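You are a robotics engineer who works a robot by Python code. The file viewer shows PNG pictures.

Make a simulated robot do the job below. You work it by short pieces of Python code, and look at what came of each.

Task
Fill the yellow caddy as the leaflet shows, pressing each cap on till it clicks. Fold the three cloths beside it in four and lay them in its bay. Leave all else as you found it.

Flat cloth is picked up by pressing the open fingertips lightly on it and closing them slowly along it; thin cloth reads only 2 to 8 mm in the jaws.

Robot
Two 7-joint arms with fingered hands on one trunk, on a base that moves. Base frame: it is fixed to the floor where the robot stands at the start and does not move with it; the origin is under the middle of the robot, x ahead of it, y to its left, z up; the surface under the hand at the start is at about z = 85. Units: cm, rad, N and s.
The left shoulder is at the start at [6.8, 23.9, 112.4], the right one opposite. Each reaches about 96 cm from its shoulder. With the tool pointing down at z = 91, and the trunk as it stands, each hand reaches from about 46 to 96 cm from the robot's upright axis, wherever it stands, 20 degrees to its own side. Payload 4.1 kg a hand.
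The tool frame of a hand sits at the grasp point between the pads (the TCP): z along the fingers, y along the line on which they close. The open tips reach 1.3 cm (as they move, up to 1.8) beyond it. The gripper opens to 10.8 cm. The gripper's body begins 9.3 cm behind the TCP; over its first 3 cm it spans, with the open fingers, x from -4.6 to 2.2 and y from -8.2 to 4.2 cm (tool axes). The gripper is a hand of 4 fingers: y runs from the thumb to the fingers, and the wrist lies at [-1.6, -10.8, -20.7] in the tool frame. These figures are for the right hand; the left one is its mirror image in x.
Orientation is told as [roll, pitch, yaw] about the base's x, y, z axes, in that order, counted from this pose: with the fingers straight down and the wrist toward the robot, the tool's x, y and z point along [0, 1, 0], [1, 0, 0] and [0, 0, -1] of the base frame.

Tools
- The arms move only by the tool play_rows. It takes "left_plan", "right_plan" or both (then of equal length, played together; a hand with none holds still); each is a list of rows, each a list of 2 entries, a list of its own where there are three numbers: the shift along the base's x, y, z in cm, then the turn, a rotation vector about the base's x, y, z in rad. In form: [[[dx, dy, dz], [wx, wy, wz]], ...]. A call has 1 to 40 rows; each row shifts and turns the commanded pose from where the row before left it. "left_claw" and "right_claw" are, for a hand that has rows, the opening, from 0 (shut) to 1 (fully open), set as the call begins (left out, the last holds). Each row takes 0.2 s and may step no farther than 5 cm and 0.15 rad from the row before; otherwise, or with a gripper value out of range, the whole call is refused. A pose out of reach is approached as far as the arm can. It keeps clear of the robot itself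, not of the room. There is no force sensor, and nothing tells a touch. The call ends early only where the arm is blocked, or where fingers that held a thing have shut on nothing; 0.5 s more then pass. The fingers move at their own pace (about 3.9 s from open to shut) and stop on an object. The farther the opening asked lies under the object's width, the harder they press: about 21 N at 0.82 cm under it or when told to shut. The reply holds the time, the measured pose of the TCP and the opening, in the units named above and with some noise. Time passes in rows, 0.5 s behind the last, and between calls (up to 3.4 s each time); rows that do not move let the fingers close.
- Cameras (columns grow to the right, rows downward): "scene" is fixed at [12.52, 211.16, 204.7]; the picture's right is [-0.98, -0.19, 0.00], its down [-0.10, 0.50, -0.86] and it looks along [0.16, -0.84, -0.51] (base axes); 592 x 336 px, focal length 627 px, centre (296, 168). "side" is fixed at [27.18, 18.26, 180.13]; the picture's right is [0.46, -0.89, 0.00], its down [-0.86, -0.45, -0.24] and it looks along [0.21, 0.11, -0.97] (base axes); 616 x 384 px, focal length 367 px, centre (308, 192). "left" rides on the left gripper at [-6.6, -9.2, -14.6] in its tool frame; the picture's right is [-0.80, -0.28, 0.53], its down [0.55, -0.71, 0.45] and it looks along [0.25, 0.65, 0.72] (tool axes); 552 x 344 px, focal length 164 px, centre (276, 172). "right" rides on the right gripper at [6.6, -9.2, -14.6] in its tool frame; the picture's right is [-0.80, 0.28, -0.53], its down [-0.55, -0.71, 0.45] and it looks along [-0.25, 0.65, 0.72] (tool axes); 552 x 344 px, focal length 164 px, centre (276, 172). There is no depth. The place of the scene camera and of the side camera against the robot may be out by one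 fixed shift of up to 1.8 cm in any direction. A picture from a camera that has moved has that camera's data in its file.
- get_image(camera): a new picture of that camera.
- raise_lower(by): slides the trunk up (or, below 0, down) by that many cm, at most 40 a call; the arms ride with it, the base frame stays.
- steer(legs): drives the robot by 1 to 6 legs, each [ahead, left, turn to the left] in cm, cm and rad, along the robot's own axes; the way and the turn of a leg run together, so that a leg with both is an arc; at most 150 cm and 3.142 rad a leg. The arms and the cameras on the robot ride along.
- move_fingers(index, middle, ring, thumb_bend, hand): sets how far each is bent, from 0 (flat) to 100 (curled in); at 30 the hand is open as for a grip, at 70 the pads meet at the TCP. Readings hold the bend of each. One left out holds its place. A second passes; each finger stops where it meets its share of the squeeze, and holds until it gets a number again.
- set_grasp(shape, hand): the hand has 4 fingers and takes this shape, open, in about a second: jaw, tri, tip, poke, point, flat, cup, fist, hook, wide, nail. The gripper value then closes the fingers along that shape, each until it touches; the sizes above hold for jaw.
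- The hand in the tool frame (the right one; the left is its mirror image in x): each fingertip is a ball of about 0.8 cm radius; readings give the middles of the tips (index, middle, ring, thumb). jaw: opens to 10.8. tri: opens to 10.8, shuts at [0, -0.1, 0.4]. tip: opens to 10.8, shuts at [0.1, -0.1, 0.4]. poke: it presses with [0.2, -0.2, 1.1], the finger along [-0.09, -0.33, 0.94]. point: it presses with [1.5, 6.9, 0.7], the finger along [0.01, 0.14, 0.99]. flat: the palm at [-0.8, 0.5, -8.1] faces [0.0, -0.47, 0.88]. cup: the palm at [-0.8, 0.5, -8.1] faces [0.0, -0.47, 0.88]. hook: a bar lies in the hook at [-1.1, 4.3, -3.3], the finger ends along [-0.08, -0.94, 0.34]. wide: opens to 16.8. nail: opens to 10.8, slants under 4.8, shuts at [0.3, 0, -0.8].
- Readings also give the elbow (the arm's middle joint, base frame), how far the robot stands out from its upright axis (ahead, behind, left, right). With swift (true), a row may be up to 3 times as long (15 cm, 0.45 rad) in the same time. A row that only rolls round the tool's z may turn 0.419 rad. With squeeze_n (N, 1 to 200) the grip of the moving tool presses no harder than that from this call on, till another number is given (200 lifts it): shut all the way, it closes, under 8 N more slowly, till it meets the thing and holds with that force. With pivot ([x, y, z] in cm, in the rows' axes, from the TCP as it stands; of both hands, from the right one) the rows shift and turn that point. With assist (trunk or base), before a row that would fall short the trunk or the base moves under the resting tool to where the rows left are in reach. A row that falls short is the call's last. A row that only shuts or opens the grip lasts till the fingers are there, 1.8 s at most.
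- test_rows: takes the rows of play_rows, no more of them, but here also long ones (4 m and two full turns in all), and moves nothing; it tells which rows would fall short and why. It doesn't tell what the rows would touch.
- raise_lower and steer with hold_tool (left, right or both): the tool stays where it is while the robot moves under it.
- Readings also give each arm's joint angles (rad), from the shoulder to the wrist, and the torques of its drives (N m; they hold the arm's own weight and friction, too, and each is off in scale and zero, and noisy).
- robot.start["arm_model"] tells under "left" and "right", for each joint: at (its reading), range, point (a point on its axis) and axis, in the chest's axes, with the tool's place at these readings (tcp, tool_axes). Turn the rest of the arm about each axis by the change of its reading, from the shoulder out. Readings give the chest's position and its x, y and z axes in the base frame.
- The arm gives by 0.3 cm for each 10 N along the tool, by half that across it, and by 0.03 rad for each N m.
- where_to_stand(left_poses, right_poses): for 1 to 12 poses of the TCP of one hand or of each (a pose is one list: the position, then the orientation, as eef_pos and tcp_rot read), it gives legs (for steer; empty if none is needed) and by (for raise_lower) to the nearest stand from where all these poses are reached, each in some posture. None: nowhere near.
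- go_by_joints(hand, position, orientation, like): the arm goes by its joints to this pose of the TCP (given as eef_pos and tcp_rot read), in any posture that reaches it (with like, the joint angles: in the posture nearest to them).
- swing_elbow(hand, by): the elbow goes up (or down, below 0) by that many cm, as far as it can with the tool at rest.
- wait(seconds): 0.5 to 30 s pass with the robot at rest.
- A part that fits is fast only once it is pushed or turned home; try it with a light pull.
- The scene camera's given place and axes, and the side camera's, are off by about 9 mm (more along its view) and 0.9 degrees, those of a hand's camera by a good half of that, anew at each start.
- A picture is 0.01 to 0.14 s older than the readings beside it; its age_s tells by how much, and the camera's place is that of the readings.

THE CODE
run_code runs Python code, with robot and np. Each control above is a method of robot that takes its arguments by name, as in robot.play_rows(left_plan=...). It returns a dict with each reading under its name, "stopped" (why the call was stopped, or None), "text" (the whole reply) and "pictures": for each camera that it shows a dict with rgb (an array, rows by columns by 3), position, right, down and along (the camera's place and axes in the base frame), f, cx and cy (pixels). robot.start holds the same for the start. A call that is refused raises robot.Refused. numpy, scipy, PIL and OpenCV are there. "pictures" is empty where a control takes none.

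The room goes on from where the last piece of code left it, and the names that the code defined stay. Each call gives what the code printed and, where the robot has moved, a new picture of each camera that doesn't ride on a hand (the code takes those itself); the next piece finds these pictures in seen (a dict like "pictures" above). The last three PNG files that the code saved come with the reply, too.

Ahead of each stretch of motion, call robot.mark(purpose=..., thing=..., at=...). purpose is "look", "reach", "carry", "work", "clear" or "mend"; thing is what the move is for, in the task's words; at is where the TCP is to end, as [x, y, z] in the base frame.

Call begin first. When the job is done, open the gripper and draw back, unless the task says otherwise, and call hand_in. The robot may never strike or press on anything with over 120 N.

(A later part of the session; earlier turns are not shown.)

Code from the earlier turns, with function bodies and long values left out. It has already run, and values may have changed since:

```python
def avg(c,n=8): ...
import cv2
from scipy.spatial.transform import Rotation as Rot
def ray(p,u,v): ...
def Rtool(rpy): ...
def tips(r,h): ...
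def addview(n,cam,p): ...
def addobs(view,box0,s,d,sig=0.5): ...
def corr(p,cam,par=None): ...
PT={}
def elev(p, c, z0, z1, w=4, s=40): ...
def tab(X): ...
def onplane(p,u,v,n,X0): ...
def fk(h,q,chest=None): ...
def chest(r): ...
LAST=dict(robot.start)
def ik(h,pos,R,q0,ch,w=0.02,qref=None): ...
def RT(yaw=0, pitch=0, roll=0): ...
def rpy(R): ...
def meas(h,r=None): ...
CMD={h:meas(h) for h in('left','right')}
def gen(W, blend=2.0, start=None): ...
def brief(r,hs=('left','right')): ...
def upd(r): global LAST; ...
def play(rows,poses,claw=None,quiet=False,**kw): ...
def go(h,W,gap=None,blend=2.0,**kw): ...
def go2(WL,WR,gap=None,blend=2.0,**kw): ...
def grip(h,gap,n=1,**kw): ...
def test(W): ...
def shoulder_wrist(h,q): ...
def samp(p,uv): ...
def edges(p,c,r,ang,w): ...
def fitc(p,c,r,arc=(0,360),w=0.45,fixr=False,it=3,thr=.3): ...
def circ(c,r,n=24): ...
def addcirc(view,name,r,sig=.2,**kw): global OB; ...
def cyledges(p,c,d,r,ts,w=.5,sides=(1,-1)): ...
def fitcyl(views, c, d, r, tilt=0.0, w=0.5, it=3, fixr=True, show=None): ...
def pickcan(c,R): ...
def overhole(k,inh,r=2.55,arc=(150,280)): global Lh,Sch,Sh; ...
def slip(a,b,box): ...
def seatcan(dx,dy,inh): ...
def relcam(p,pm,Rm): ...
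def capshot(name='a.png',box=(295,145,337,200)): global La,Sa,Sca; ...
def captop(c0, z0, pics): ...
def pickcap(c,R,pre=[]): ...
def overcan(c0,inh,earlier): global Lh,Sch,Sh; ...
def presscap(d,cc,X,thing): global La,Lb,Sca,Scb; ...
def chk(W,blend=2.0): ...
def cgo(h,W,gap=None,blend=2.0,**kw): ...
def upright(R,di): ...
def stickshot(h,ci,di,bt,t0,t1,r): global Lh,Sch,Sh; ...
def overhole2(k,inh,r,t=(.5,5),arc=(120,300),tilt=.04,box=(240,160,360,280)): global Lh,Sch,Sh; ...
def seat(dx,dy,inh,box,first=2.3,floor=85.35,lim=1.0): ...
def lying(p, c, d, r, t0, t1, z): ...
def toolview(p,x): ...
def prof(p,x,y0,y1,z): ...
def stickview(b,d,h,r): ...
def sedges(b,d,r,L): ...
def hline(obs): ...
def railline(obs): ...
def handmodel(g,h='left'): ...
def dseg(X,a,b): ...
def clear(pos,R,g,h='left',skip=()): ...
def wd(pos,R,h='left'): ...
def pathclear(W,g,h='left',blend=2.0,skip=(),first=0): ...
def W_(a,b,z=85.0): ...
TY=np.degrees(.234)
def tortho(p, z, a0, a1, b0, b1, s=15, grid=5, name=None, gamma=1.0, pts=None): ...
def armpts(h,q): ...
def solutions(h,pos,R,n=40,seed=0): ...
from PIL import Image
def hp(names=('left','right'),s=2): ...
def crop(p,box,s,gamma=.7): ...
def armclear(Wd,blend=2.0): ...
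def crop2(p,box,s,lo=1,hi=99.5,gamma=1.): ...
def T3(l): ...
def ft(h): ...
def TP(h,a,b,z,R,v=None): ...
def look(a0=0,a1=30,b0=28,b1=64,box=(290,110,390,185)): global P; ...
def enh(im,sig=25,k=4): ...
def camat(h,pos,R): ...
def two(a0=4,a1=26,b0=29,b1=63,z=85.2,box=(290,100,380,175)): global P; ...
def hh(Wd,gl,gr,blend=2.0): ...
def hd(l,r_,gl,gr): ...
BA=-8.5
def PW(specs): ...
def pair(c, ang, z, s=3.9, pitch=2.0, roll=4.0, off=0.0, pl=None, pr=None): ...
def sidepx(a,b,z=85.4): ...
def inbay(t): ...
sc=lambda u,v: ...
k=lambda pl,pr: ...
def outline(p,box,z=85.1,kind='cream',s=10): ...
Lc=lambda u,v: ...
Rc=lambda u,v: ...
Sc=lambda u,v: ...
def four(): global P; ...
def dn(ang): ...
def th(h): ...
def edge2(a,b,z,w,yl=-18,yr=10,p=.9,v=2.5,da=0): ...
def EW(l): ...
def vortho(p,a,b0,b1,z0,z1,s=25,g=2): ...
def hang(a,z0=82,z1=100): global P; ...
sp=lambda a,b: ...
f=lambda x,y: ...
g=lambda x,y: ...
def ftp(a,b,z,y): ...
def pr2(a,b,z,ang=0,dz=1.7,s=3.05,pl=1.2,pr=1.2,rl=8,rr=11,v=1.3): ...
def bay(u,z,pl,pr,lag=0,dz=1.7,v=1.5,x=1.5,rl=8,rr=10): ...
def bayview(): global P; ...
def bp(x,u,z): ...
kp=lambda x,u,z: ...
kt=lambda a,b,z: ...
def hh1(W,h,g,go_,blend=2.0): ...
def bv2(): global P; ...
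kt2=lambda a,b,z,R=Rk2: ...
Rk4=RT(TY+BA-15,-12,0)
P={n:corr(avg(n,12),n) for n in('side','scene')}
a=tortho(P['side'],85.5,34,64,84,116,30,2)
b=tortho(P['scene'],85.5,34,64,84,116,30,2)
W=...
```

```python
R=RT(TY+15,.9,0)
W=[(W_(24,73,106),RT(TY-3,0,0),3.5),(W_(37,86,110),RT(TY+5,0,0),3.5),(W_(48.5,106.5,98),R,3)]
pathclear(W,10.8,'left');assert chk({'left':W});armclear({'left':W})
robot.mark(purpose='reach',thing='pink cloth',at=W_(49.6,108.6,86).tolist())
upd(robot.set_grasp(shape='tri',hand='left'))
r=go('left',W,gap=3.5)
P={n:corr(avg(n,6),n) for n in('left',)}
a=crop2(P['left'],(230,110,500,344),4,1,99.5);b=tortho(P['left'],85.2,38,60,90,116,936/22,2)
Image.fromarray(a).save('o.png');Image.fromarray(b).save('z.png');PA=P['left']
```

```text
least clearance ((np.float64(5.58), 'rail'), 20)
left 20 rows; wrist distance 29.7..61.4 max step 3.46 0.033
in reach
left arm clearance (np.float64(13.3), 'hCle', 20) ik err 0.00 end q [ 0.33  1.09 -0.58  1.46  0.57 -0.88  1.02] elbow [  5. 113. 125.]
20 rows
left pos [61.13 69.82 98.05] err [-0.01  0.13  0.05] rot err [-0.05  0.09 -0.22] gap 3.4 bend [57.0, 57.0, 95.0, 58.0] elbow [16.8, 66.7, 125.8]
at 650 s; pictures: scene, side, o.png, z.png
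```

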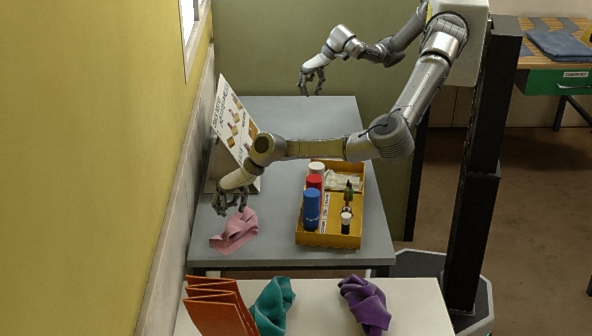

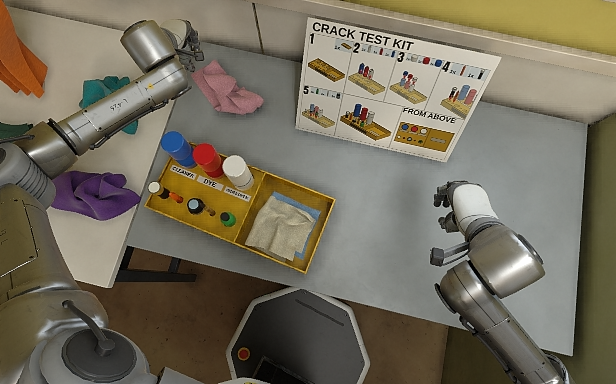

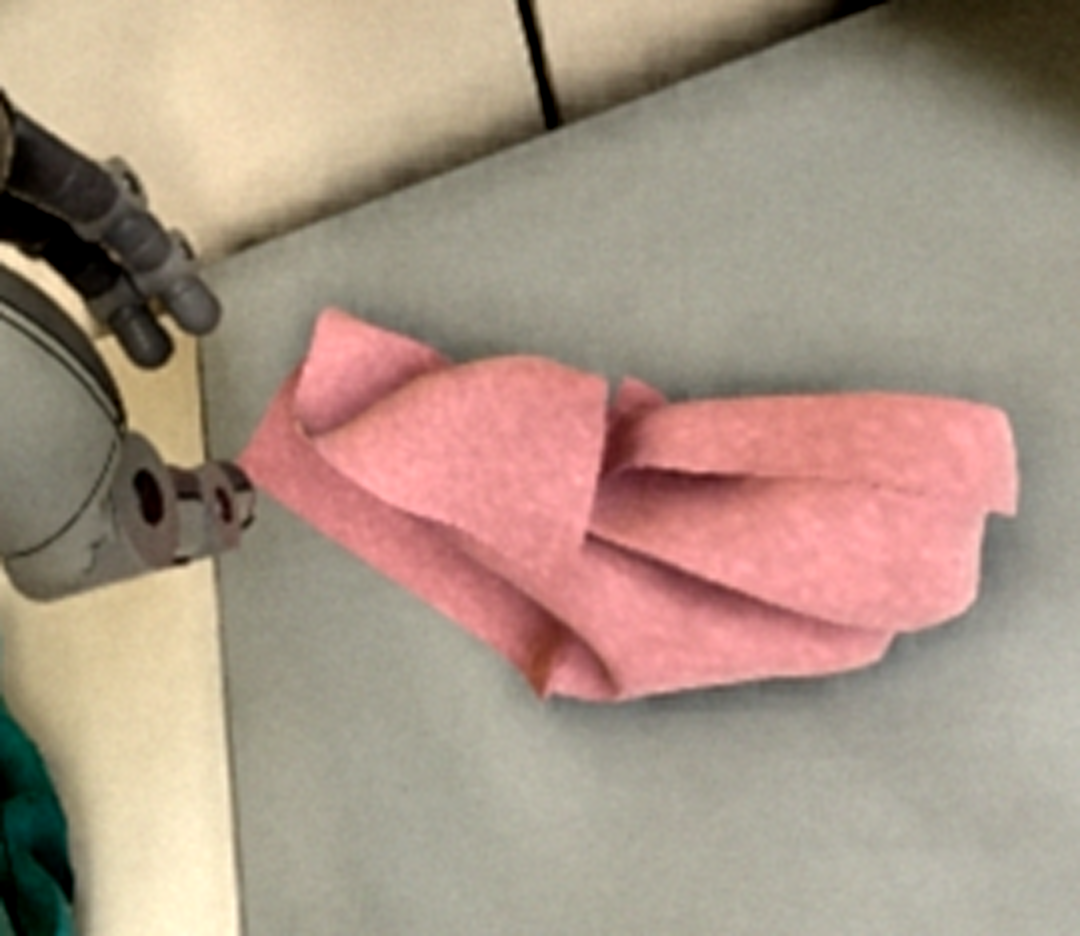

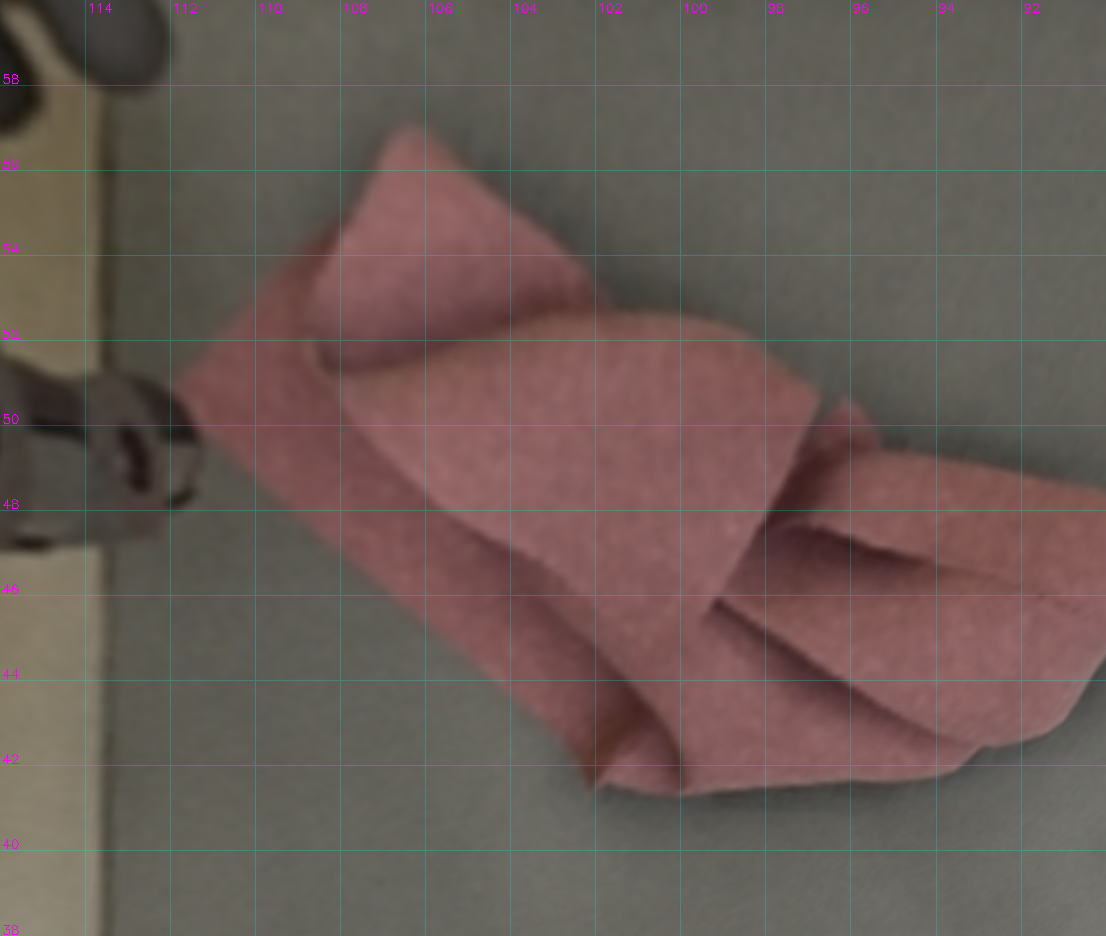

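```python
Rp=RT(TY+38,.9,0);e=W_(49.65,108.55,86.05)
W=[(W_(49.5,108.6,90),Rp,2.5),(e,Rp,1.0)]
pathclear(W,3.5,'left');chk({'left':W},blend=1);armclear({'left':W},blend=1)
tp=e+np.array(LAST['left_fingertips'])@Rp.T
print(tab(tp).round(2))
im=tortho(PA,85.2,42,58,100,116,50,2,pts=tp[[0,1,3]]);Image.fromarray(im).save('z.png')
```

```text
least clearance ((np.float64(7.0), 'hCle'), 10)
left 9 rows; wrist distance 61.2..68.1 max step 2.27 0.109
in reach
left arm clearance (np.float64(3.9), 'hCle', 9) ik err 0.00 end q [ 0.42  0.82 -0.66  1.01  0.32 -0.87  1.38] elbow [  8. 105. 118.]
[[ 52.21 109.42  85.67]
 [ 51.03 110.78  85.55]
 [ 47.24 110.17  92.04]
 [ 47.48 107.12  85.69]]
at 650 s; pictures: scene, side, z.png
```

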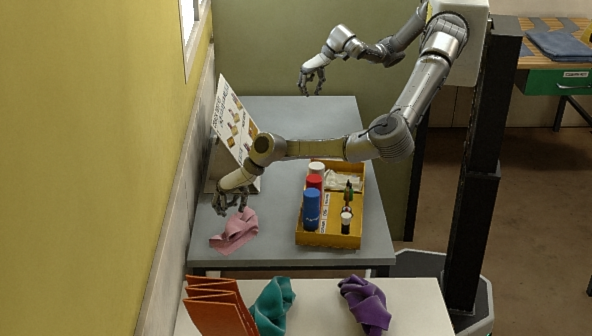

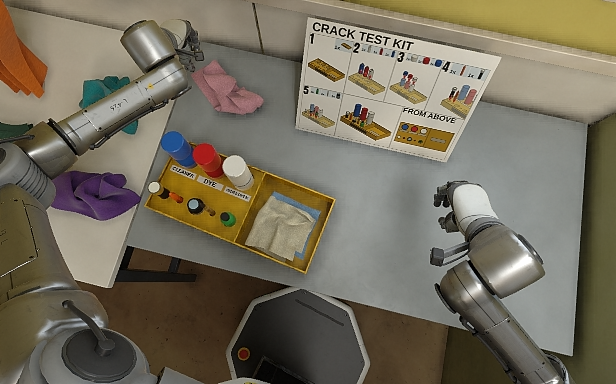

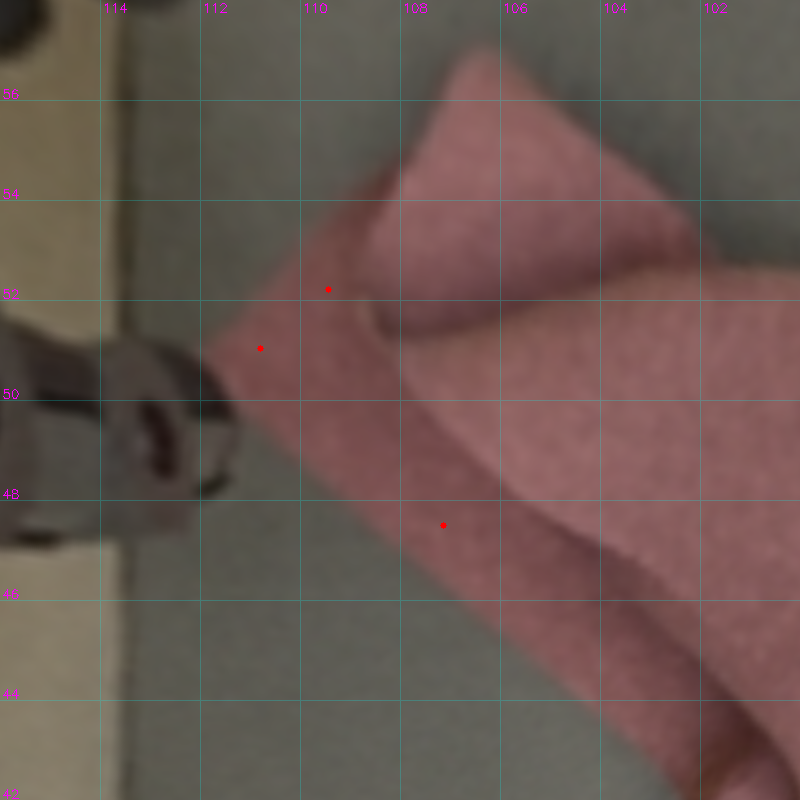

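```python
r=go('left',W,blend=1)
print(tab(tips(LAST,'left')).round(2),tab(np.array(LAST['left_elbow'])).round(1))
assert meas('left')[0][2]<86.7
r=grip('left',0,1,squeeze_n=7)
print(LAST['left_finger_gap'],tab(tips(LAST,'left')).round(2))
P={n:corr(avg(n,5),n) for n in('left','scene')}
a=crop2(P['left'],(220,120,460,344),4,1,99.5);b=cv2.resize(crop2(P['scene'],(195,180,275,262),11,1,99.5),(880,896))
Image.fromarray(np.hstack([a,b])).save('o.png')
```

```text
9 rows
left pos [61.74 72.03 86.35] err [-0.05  0.08  0.3 ] rot err [-0.15 -0.03 -0.13] gap 3.4 bend [57.0, 57.0, 95.0, 58.0] elbow [21.4, 59.4, 118.1]
[[ 52.19 109.5   85.97]
 [ 51.   110.86  85.84]
 [ 47.21 110.27  92.33]
 [ 47.45 107.21  85.99]] [  7.5 105.7 118.1]
1 rows
left pos [61.79 72.01 86.43] err [0.   0.06 0.38] rot err [-0.15 -0.03 -0.13] gap 0.0 bend [70.0, 71.0, 98.0, 70.0] elbow [21.5, 59.4, 118.1]
0.0 [[ 50.57 107.99  85.97]
 [ 49.36 109.46  85.92]
 [ 47.37 110.3   92.91]
 [ 48.96 107.91  86.04]]
at 655 s; pictures: scene, side, o.png
```

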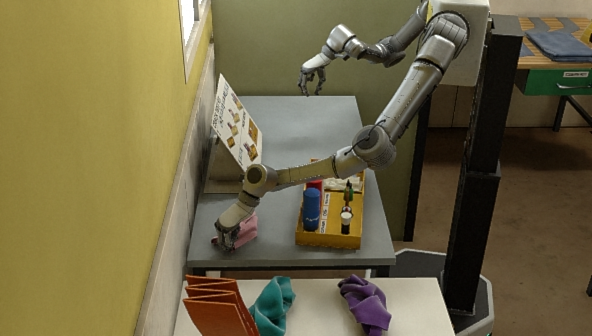

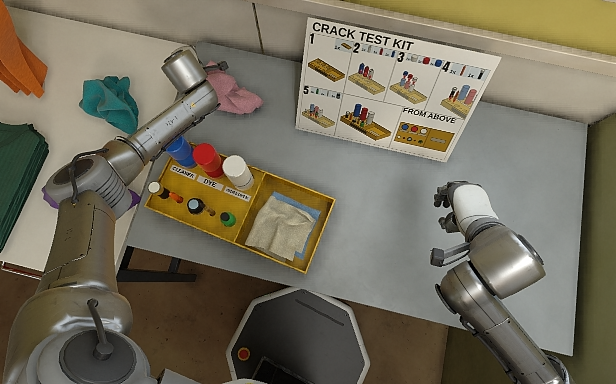

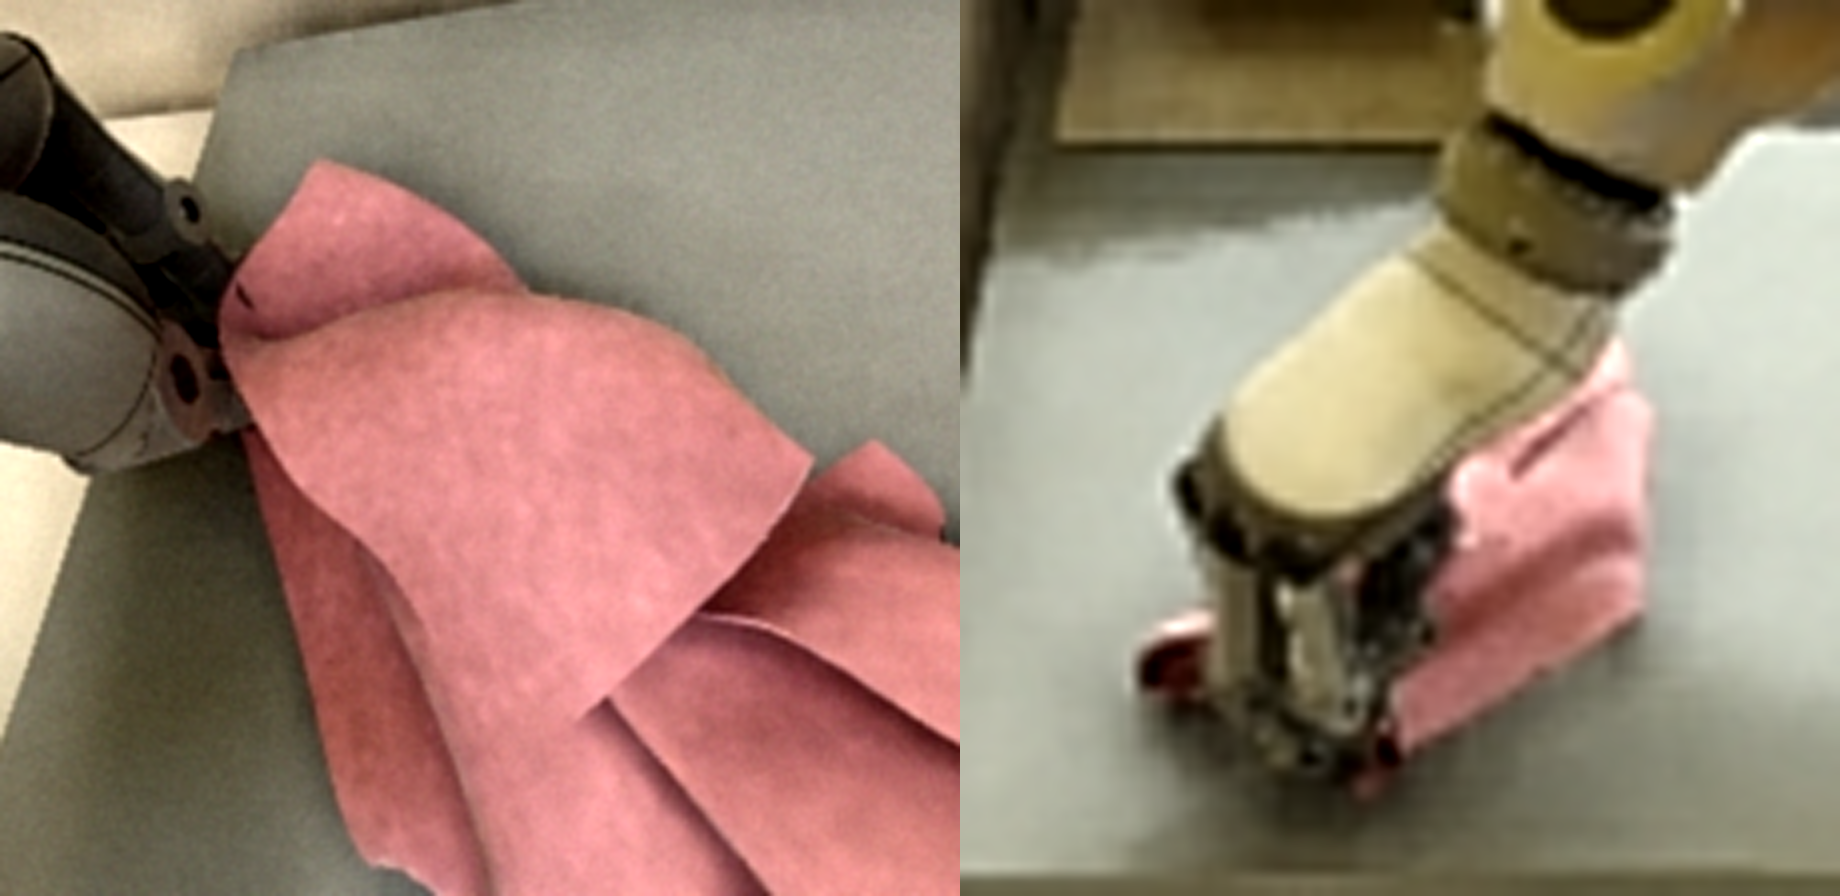

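```python
W=[(W_(49.6,108.5,90),Rp,1.2),(W_(47.5,106,103),RT(TY+25,0,0),2.5)]
pathclear(W,0,'left');assert chk({'left':W});armclear({'left':W})
robot.mark(purpose='carry',thing='pink cloth',at=W_(12,56,88).tolist())
r=go('left',W)
P={n:corr(avg(n,5),n) for n in('left','scene')}
a=crop2(P['left'],(220,120,460,344),4,1,99.5);b=cv2.resize(crop2(P['scene'],(190,170,280,262),11,1,99.5),(880,896))
Image.fromarray(np.hstack([a,b])).save('o.png')
```

```text
least clearance ((np.float64(7.0), 'hCle'), 0)
left 11 rows; wrist distance 58.5..68.3 max step 2.40 0.041
in reach
left arm clearance (np.float64(3.9), 'hCle', 0) ik err 0.00 end q [ 0.34  1.14 -0.55  1.6   0.57 -1.11  1.21] elbow [  5. 114. 127.]
11 rows
left pos [ 60.23  69.1  103.1 ] err [-0.06  0.13  0.1 ] rot err [-0.31  0.12 -0.02] gap 0.0 bend [70.0, 71.0, 100.0, 70.0] elbow [16.6, 67.4, 127.1]
at 658 s; pictures: scene, side, o.png
```

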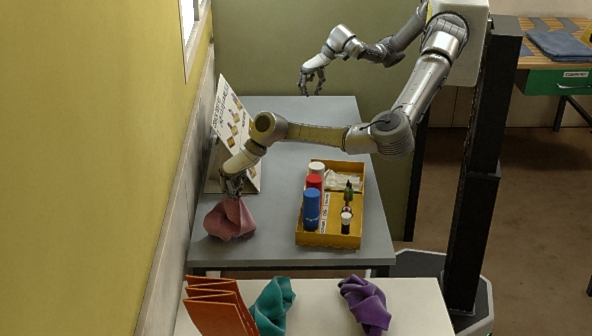

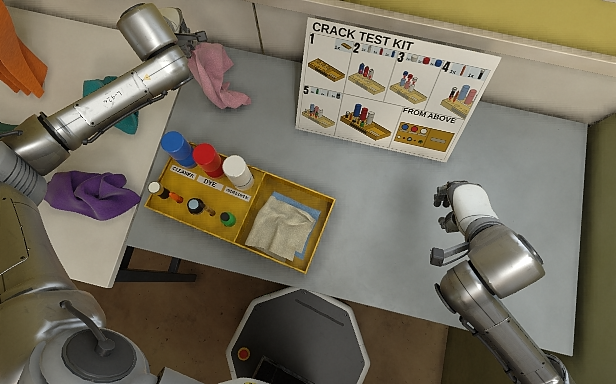

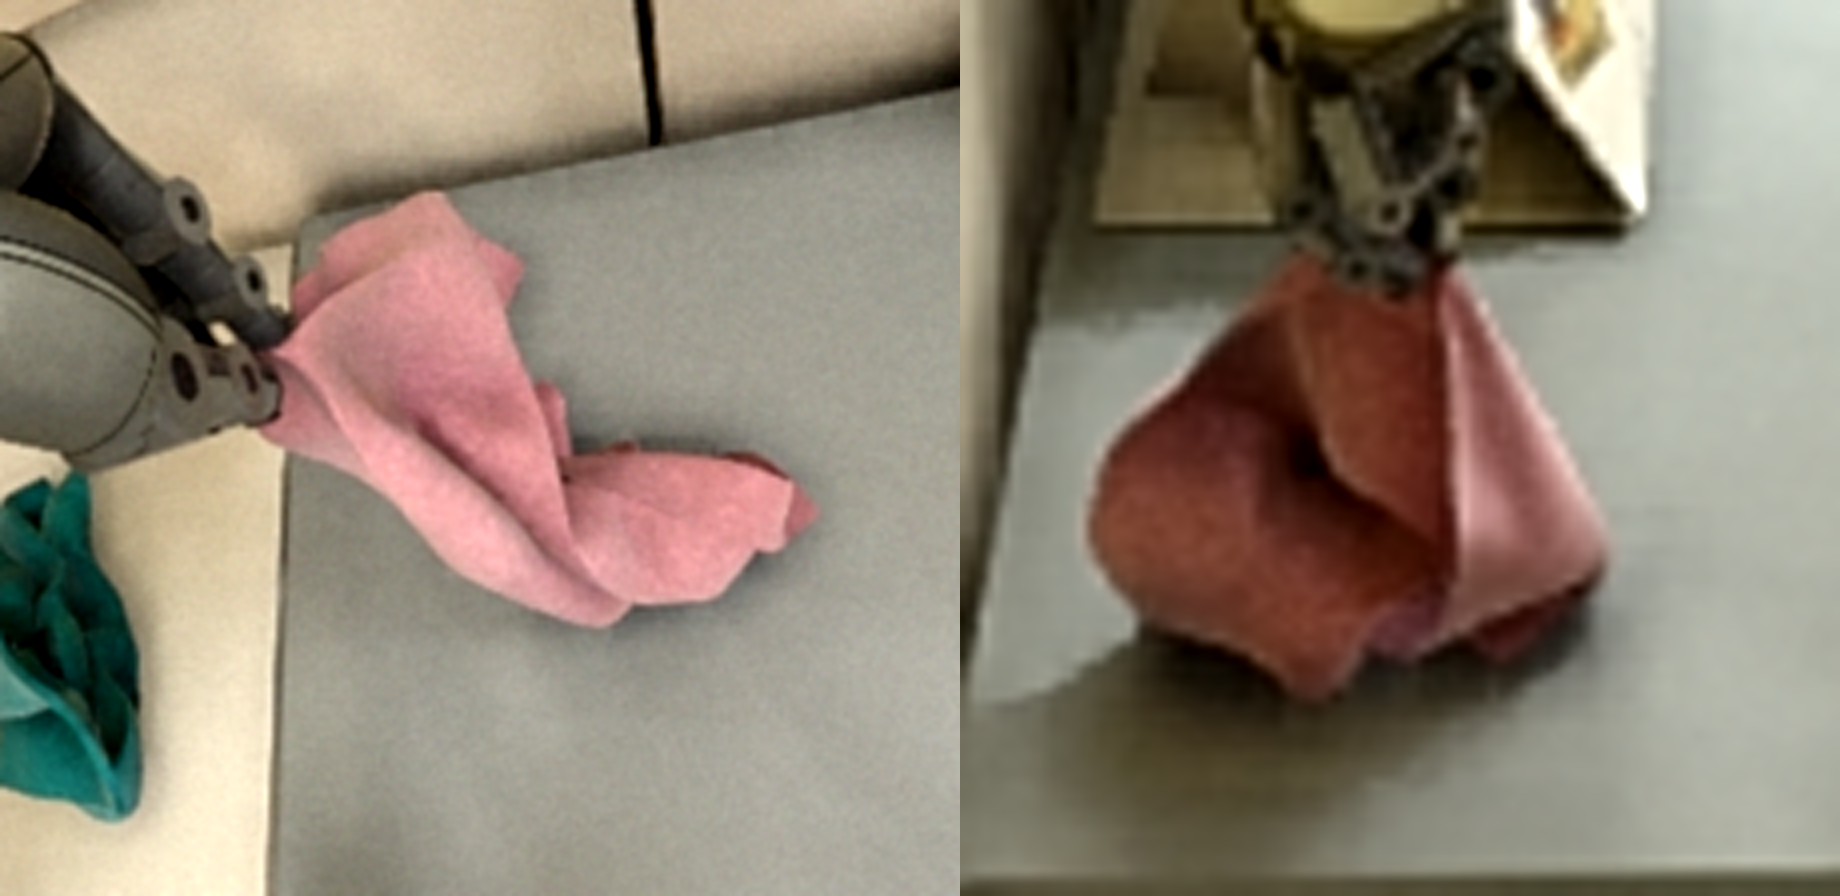

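```python
WL=[(W_(43,103,124),RT(TY+20,0,0),3.2),(W_(38,88,129),RT(TY+15,0,0),3.2),(W_(33,71,129),RT(TY+10,0,0),3.2),(W_(30,53,124),RT(TY+10,0,0),2.5)]
p0,R0_=CMD['right']
WR_=[(W_(21,38,105.5),RT(TY+13,1,0),3),(W_(20,34,105),RT(TY+16,1,0),3),(W_(19,32,104.5),RT(TY+20,1,0),3),(W_(18,31,104),RT(TY+25,1,0),3)]
Wd={'left':WL,'right':WR_}
pathclear(WL,0,'left');pathclear(WR_,3.5,'right');ok=chk(Wd,blend=4);armclear(Wd,blend=4);hh(Wd,0,3.5,blend=4)
```

```text
least clearance ((np.float64(8.35), 'rail'), 0)
least clearance ((np.float64(21.13), 'partition'), 7)
left 30 rows; wrist distance 40.0..58.3 max step 3.08 0.016
right 30 rows; wrist distance 40.1..41.1 max step 0.77 0.012
in reach
left arm clearance (np.float64(17.7), 'hCle', 0) ik err 0.00 end q [ 1.35  0.63 -1.2   2.17  0.93 -1.99  2.05] elbow [ 25.  86. 139.]
right arm clearance (np.float64(2.3), 'partition', 29) ik err 0.00 end q [ 0.29  0.91 -0.65  2.28  0.66 -1.15  0.4 ] elbow [-20.   8. 118.]
hand to hand (19.7, 30)
at 658 s; pictures: scene, side
```

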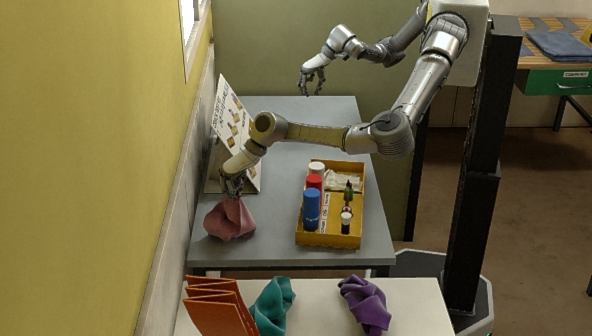

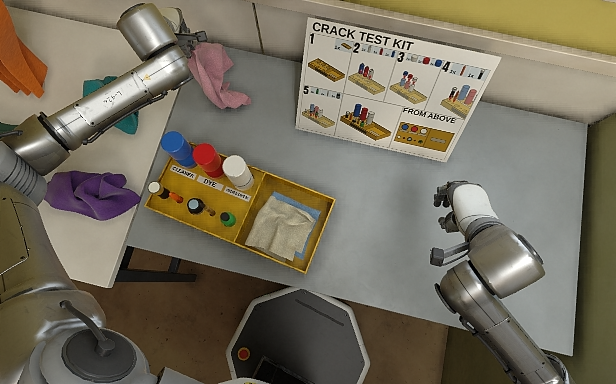

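```python
WL=[(W_(43,103,124),RT(TY+20,4,0),3.2),(W_(38,88,129),RT(TY+10,10,0),3.2),(W_(33,71,129),RT(TY+5,12,0),3.2),(W_(31,53,124),RT(TY+0,10,0),2.5)]
WR_=[(W_(21,39,105.5),RT(TY+9,1,0),3),(W_(20,36,105),RT(TY+8,1,0),3),(W_(19,34,104.5),RT(TY+6,1,0),3),(W_(18,33,104),RT(TY+5,1,0),3)]
Wd={'left':WL,'right':WR_}
assert chk(Wd,blend=4);armclear(Wd,blend=4);hh(Wd,0,3.5,blend=4)
r=go2(WL,WR_,gap=(0,3.5),blend=4)
P={n:corr(avg(n,5),n) for n in('left','right','scene','side')}
a=crop2(P['left'],(200,120,440,344),4,1,99.5);b=cv2.resize(crop2(P['scene'],(240,20,350,170),6,1,99.5),(657,896))
Image.fromarray(np.hstack([a,b])).save('o.png');Image.fromarray(crop2(P['right'],(0,0,400,344),3,1,99.5)).save('z.png')
```

```text
left 30 rows; wrist distance 35.8..58.3 max step 3.08 0.038
right 30 rows; wrist distance 38.3..40.4 max step 0.59 0.006
in reach
left arm clearance (np.float64(17.7), 'hCle', 0) ik err 0.00 end q [ 1.25  0.62 -1.21  2.23  0.61 -1.98  1.83] elbow [ 25.  87. 135.]
right arm clearance (np.float64(6.9), 'partition', 30) ik err 0.00 end q [ 0.26  0.74 -0.69  2.32  0.32 -1.4   0.74] elbow [-19.  12. 114.]
hand to hand (15.3, 30)
30 rows
left pos [ 56.52  13.77 124.07] err [-0.01  0.18  0.07] rot err [-0.16  0.17 -0.19] gap 0.0 bend [70.0, 71.0, 100.0, 70.0] elbow [42.9, 46.4, 143.9]
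right pos [ 48.54  -8.92 103.99] err [ 0.02 -0.04 -0.01] rot err [-0.03  0.08  0.39] gap 3.29 bend [57.0, 57.0, 95.0, 58.0] elbow [16.8, -38.0, 113.5]
at 666 s; pictures: scene, side, o.png, z.png
```

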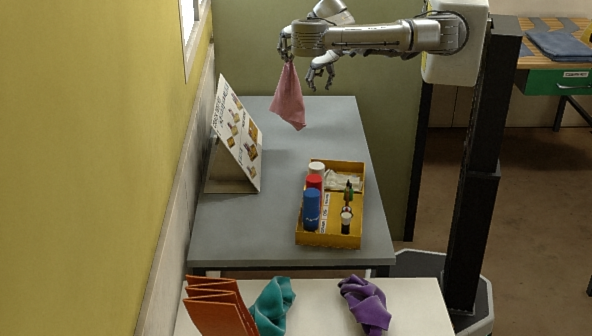

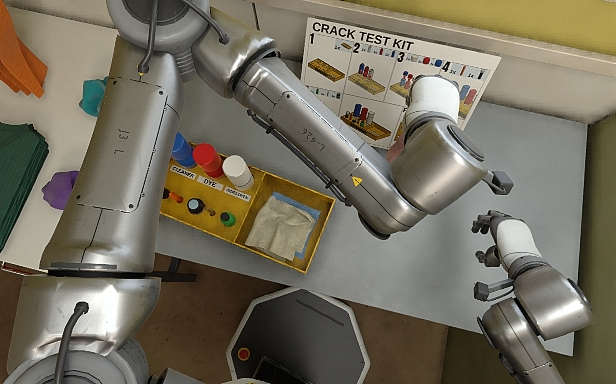

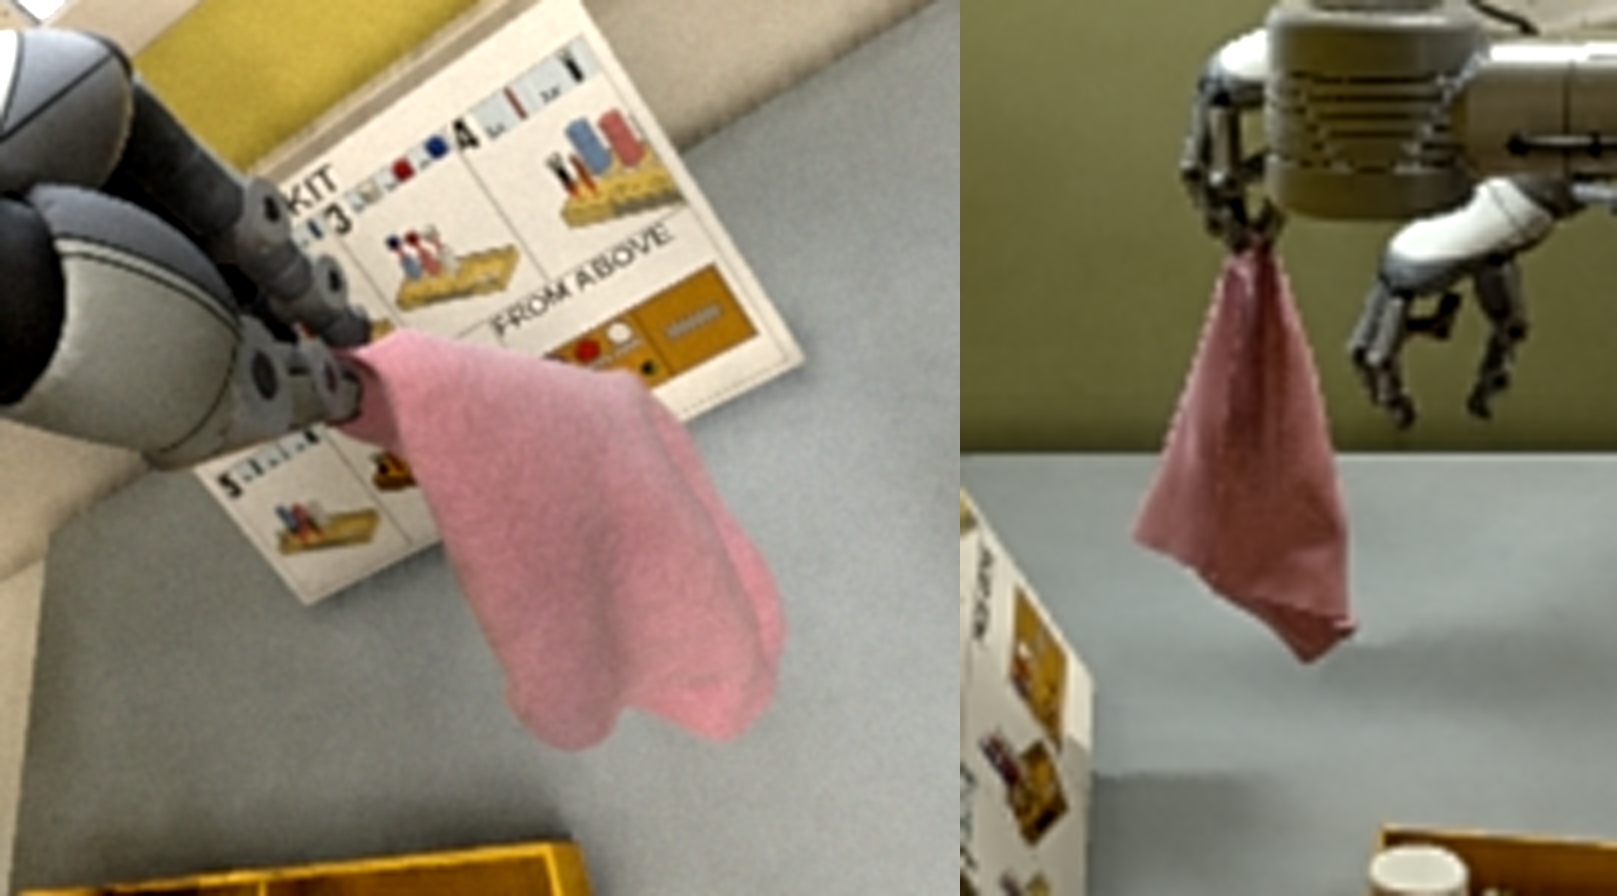

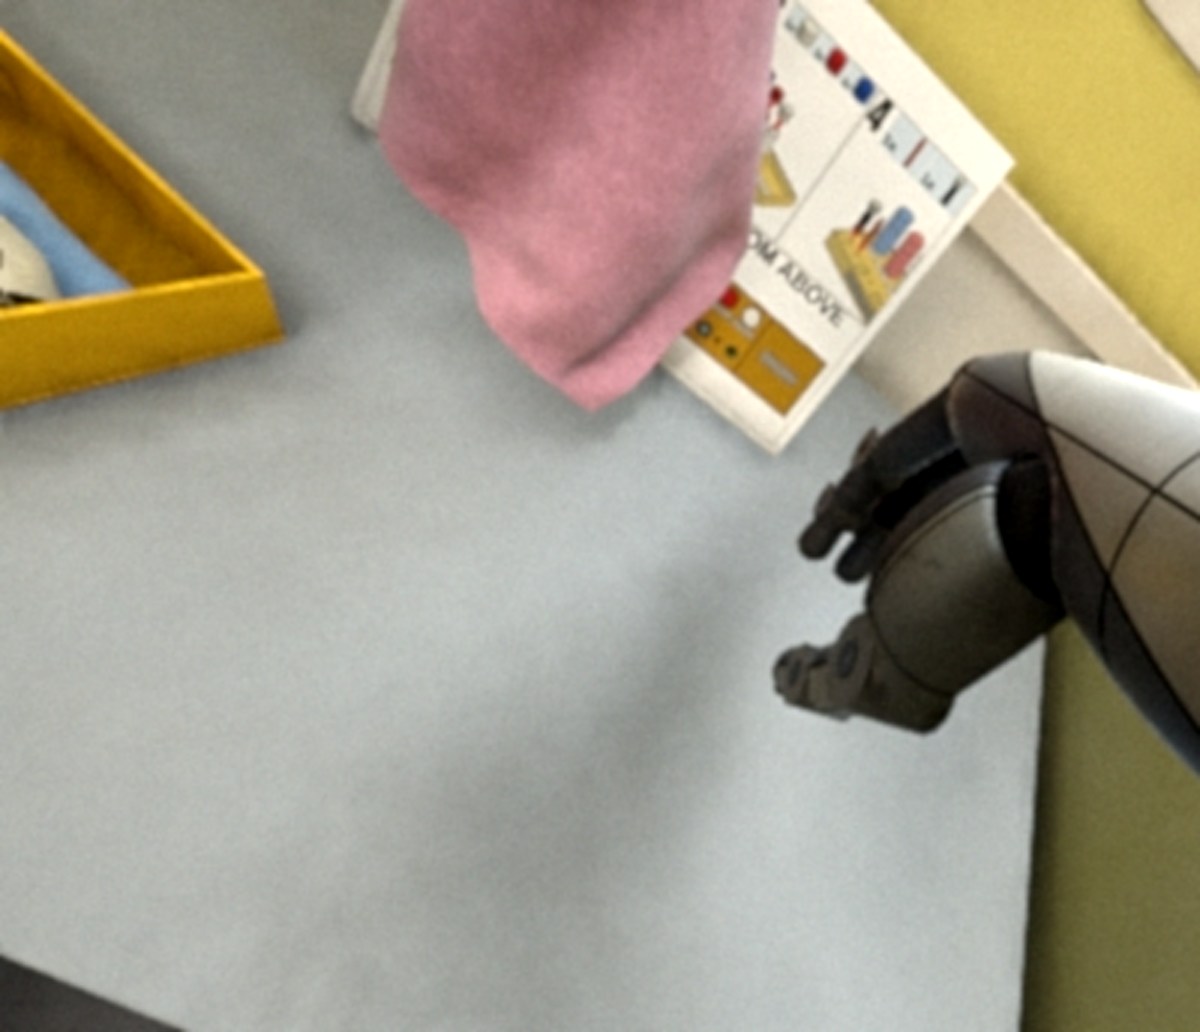

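```python
P={n:corr(avg(n,14),n) for n in('left','right','scene')}
a=crop2(P['scene'],(260,50,320,140),11,1,99.5)
g=np.array(P['scene']['rgb'],np.float32)[50:140,260:320,0];g=cv2.resize(g,None,fx=11,fy=11,interpolation=cv2.INTER_CUBIC);g=np.clip((g-70)/(190-70),0,1)*255
b=np.dstack([g]*3).astype('uint8')
Image.fromarray(np.hstack([a,b])).save('o.png')
Image.fromarray(np.hstack([vortho(P['right'],31,40,66,88,126,22),vortho(P['left'],31,40,66,88,126,22)])).save('z.png')
print(T3([(P['scene'],240+(1305-960)/657*110,20+660/896*150),(P['right'],595/3,408/3)]))
```

```text
(array([27.56, 47.21, 92.61]), array([[-0.3, -0.2],
       [-0.6,  0.3]]))
at 666 s; pictures: o.png, z.png
```

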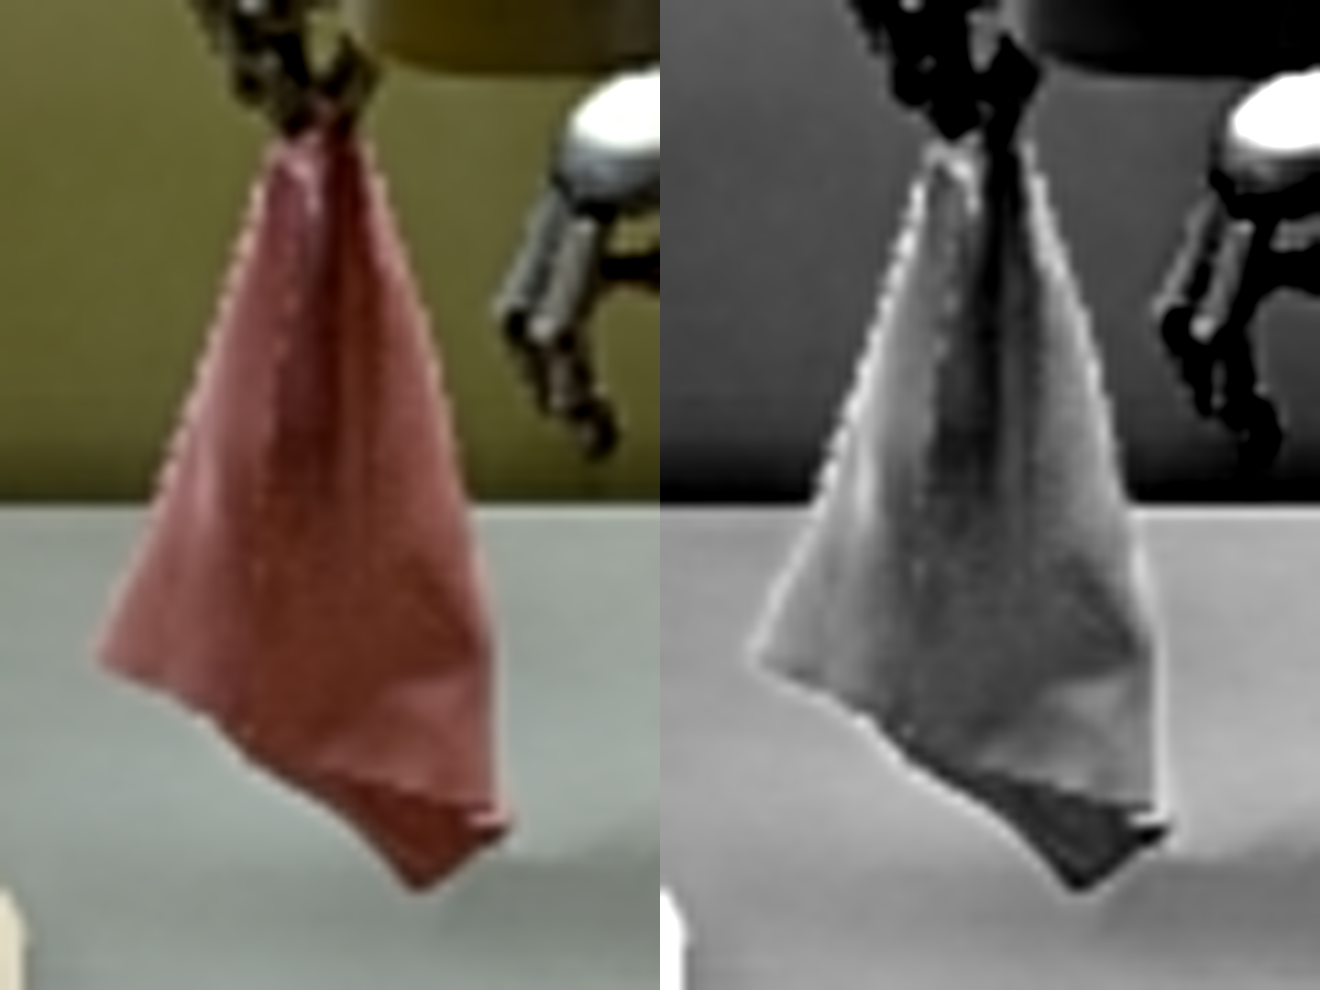

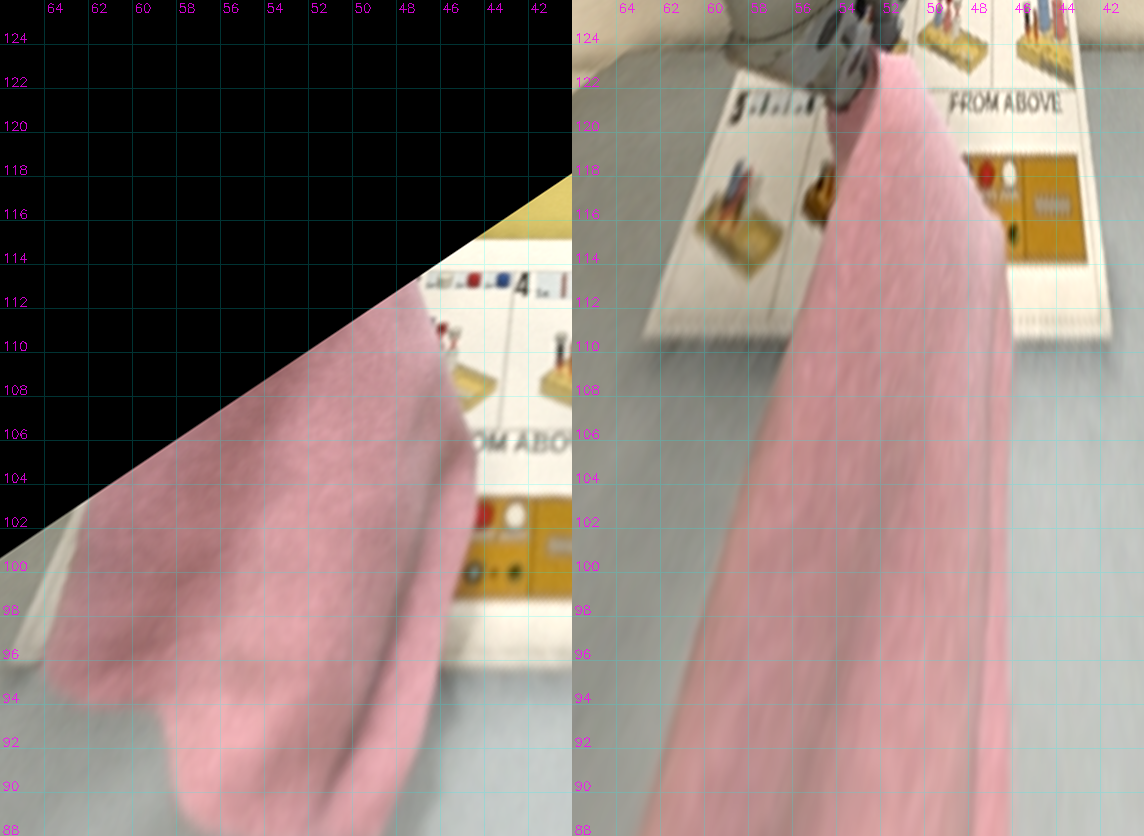

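```python
ap=meas('left')[0]
def onsph(p,u,v,c,r_):
    d=ray(p,u,v);d=d/np.linalg.norm(d);o=np.array(p['position'])-c;b=o@d;q=b*b-o@o+r_*r_
    return [tab(c+o+d*(-b+s*np.sqrt(q))).round(1) for s in(-1,1)] if q>0 else 'miss %.1f'%np.sqrt(o@o-b*b)
print('C3 dist',np.linalg.norm(W_(27.56,47.21,92.61)-ap))
for L in(23.5,24.5,25.5): print('C4',L,onsph(P['scene'],260+100/11,50+655/11,ap,L))
for L in(22,23,24): print('C2',L,onsph(P['scene'],260+260/11,50+760/11,ap,L))
ch=chest(LAST)
for a in(8,11,14):
  for pit in(0,-12):
    o=[]
    for h,b,y in(('left',56.5,-10),('right',33.5,5)):
        q=np.array(LAST[h+'_joint angles']);p0,Rc=CMD[h];pe=W_(a,b,107.5);Re=RT(TY+y,pit,0)
        for s in np.linspace(0,1,12):
            q,e=ik(h,p0+(pe-p0)*s,Rot.from_rotvec(Rot.from_matrix(Re@Rc.T).as_rotvec()*s).as_matrix()@Rc,q,ch,w=.05)
        o.append((h,wd(pe,Re,h),round(e,2),q.round(2).tolist(),tab(fk(h,q,ch)[2][3]).round(0).tolist()))
    print(a,pit,o)
```

```text
C3 dist 32.2081567482767
C4 23.5 [array([ 37.9,  73.5, 114.4]), array([ 38.2,  48.7, 102.2])]
C4 24.5 [array([ 37.8,  74.9, 115.1]), array([ 38.2,  47.2, 101.4])]
C4 25.5 [array([ 37.8,  76.3, 115.8]), array([ 38.2,  45.8, 100.7])]
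C2 22 [array([ 33.1,  68.2, 108.2]), array([ 32.9,  57.2, 102.5])]
C2 23 [array([ 33.1,  70.9, 109.5]), array([ 32.9,  54.6, 101.2])]
C2 24 [array([ 33.1,  72.9, 110.6]), array([ 32.9,  52.6, 100.1])]
8 0 [('left', 30.6, np.float64(2.78), [1.13, 0.45, -1.8, 2.49, 0.42, -1.99, 2.31], [22.0, 83.0, 127.0]), ('right', 28.1, np.float64(1.42), [0.06, -0.38, 0.01, 2.49, -0.16, -1.94, -0.52], [-18.0, 50.0, 106.0])]
8 -12 [('left', 32.5, np.float64(1.76), [0.95, 0.5, -1.49, 2.49, 0.59, -1.99, 2.06], [20.0, 87.0, 123.0]), ('right', 31.1, np.float64(1.63), [0.14, 0.38, -0.4, 2.49, 0.36, -1.99, 0.41], [-21.0, 23.0, 106.0])]
11 0 [('left', 31.9, np.float64(1.29), [1.03, 0.53, -1.69, 2.49, 0.35, -1.99, 2.13], [21.0, 87.0, 125.0]), ('right', 30.6, np.float64(0.0), [0.04, -0.09, -0.17, 2.49, 0.02, -1.9, -0.15], [-20.0, 40.0, 103.0])]
11 -12 [('left', 34.2, np.float64(0.21), [0.89, 0.54, -1.4, 2.49, 0.56, -1.99, 1.95], [19.0, 89.0, 122.0]), ('right', 33.8, np.float64(0.0), [0.26, 0.63, -0.55, 2.49, 0.52, -1.86, 0.69], [-18.0, 15.0, 111.0])]
14 0 [('left', 33.5, np.float64(0.0), [1.07, 0.59, -1.67, 2.49, 0.37, -1.92, 2.12], [22.0, 89.0, 128.0]), ('right', 33.2, np.float64(0.0), [0.25, 0.77, -0.67, 2.49, 0.35, -1.54, 0.79], [-20.0, 11.0, 114.0])]
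14 -12 [('left', 36.0, np.float64(0.0), [1.17, 0.67, -1.61, 2.47, 0.68, -1.71, 2.12], [24.0, 90.0, 132.0]), ('right', 36.5, np.float64(0.0), [0.39, 0.75, -0.66, 2.42, 0.6, -1.73, 0.82], [-15.0, 11.0, 116.0])]
at 666 s; pictures: none, as the robot has not moved
```

```python
print(LAST['left_joint angles'])
WL=[(W_(23,47.5,120),RT(TY-3,5,0),2.2),(W_(22.5,46.5,116.5),RT(TY-3,3,0),1.5),(W_(27,46.5,108.5),RT(TY-3,1,0),1.6),(W_(27.5,53.5,99.5),RT(TY-3,1,0),1.8),(W_(27,59.5,93),RT(TY-3,1,0),1.8)]
WR_=[(W_(23,27,103),RT(TY-3,1,0),2.5),(W_(25,25.5,102),RT(TY-6,1,0),2),(W_(28,25.5,101),RT(TY-6,1,0),2),(W_(30,28,100),RT(TY-3,1,0),2),(W_(31,32,99),RT(TY+3,1,0),2)]
Wd={'left':WL,'right':WR_}
pathclear(WL,0,'left');pathclear(WR_,3.5,'right');ok=chk(Wd,blend=2);armclear(Wd,blend=2);hh(Wd,0,3.5,blend=2)
```

```text
[1.466, 0.724, -1.431, 2.271, 0.757, -1.812, 2.037]
least clearance ((np.float64(4.28), 'rim'), 27)
least clearance ((np.float64(12.52), 'leaflet'), 12)
left 27 rows; wrist distance 42.6..48.4 max step 2.13 0.021
right 27 rows; wrist distance 38.2..51.8 max step 1.60 0.028
in reach
left arm clearance (np.float64(15.9), 'hDev', 27) ik err 0.00 end q [ 1.04  0.68 -1.84  1.98  0.24 -1.4   2.15] elbow [ 21.  92. 127.]
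right arm clearance (np.float64(6.4), 'partition', 6) ik err 0.00 end q [ 0.47  0.58 -0.73  1.85  0.36 -1.22  0.66] elbow [-10.  16. 113.]
hand to hand (5.9, 16)
at 666 s; pictures: scene, side
```

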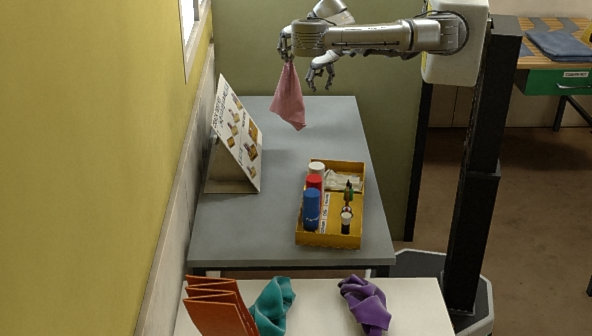

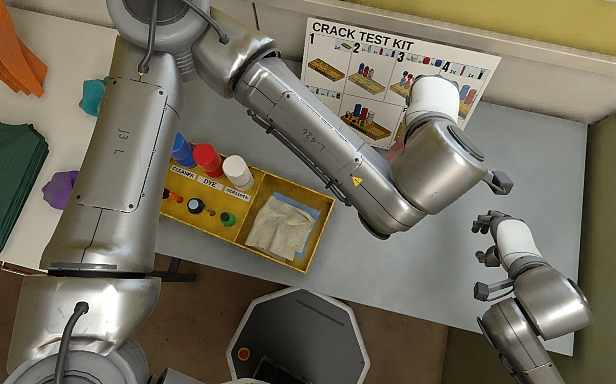

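```python
robot.mark(purpose='work',thing='pink cloth',at=WL[-1][0].tolist())
r=go2(WL,WR_,blend=2)
two(12,42,28,64,85.2,(255,110,345,185))
```

```text
27 rows
left pos [51.11 19.24 93.09] err [-0.02  0.25  0.09] rot err [-0.    0.03  0.02] gap 0.0 bend [70.0, 71.0, 100.0, 70.0] elbow [39.7, 48.5, 130.3]
right pos [61.45 -6.92 98.98] err [ 0.05 -0.09 -0.02] rot err [-0.13  0.05 -0.14] gap 3.29 bend [57.0, 57.0, 95.0, 58.0] elbow [24.5, -32.2, 113.5]
at 672 s; pictures: scene, side, left.png, right.png, o.png
```

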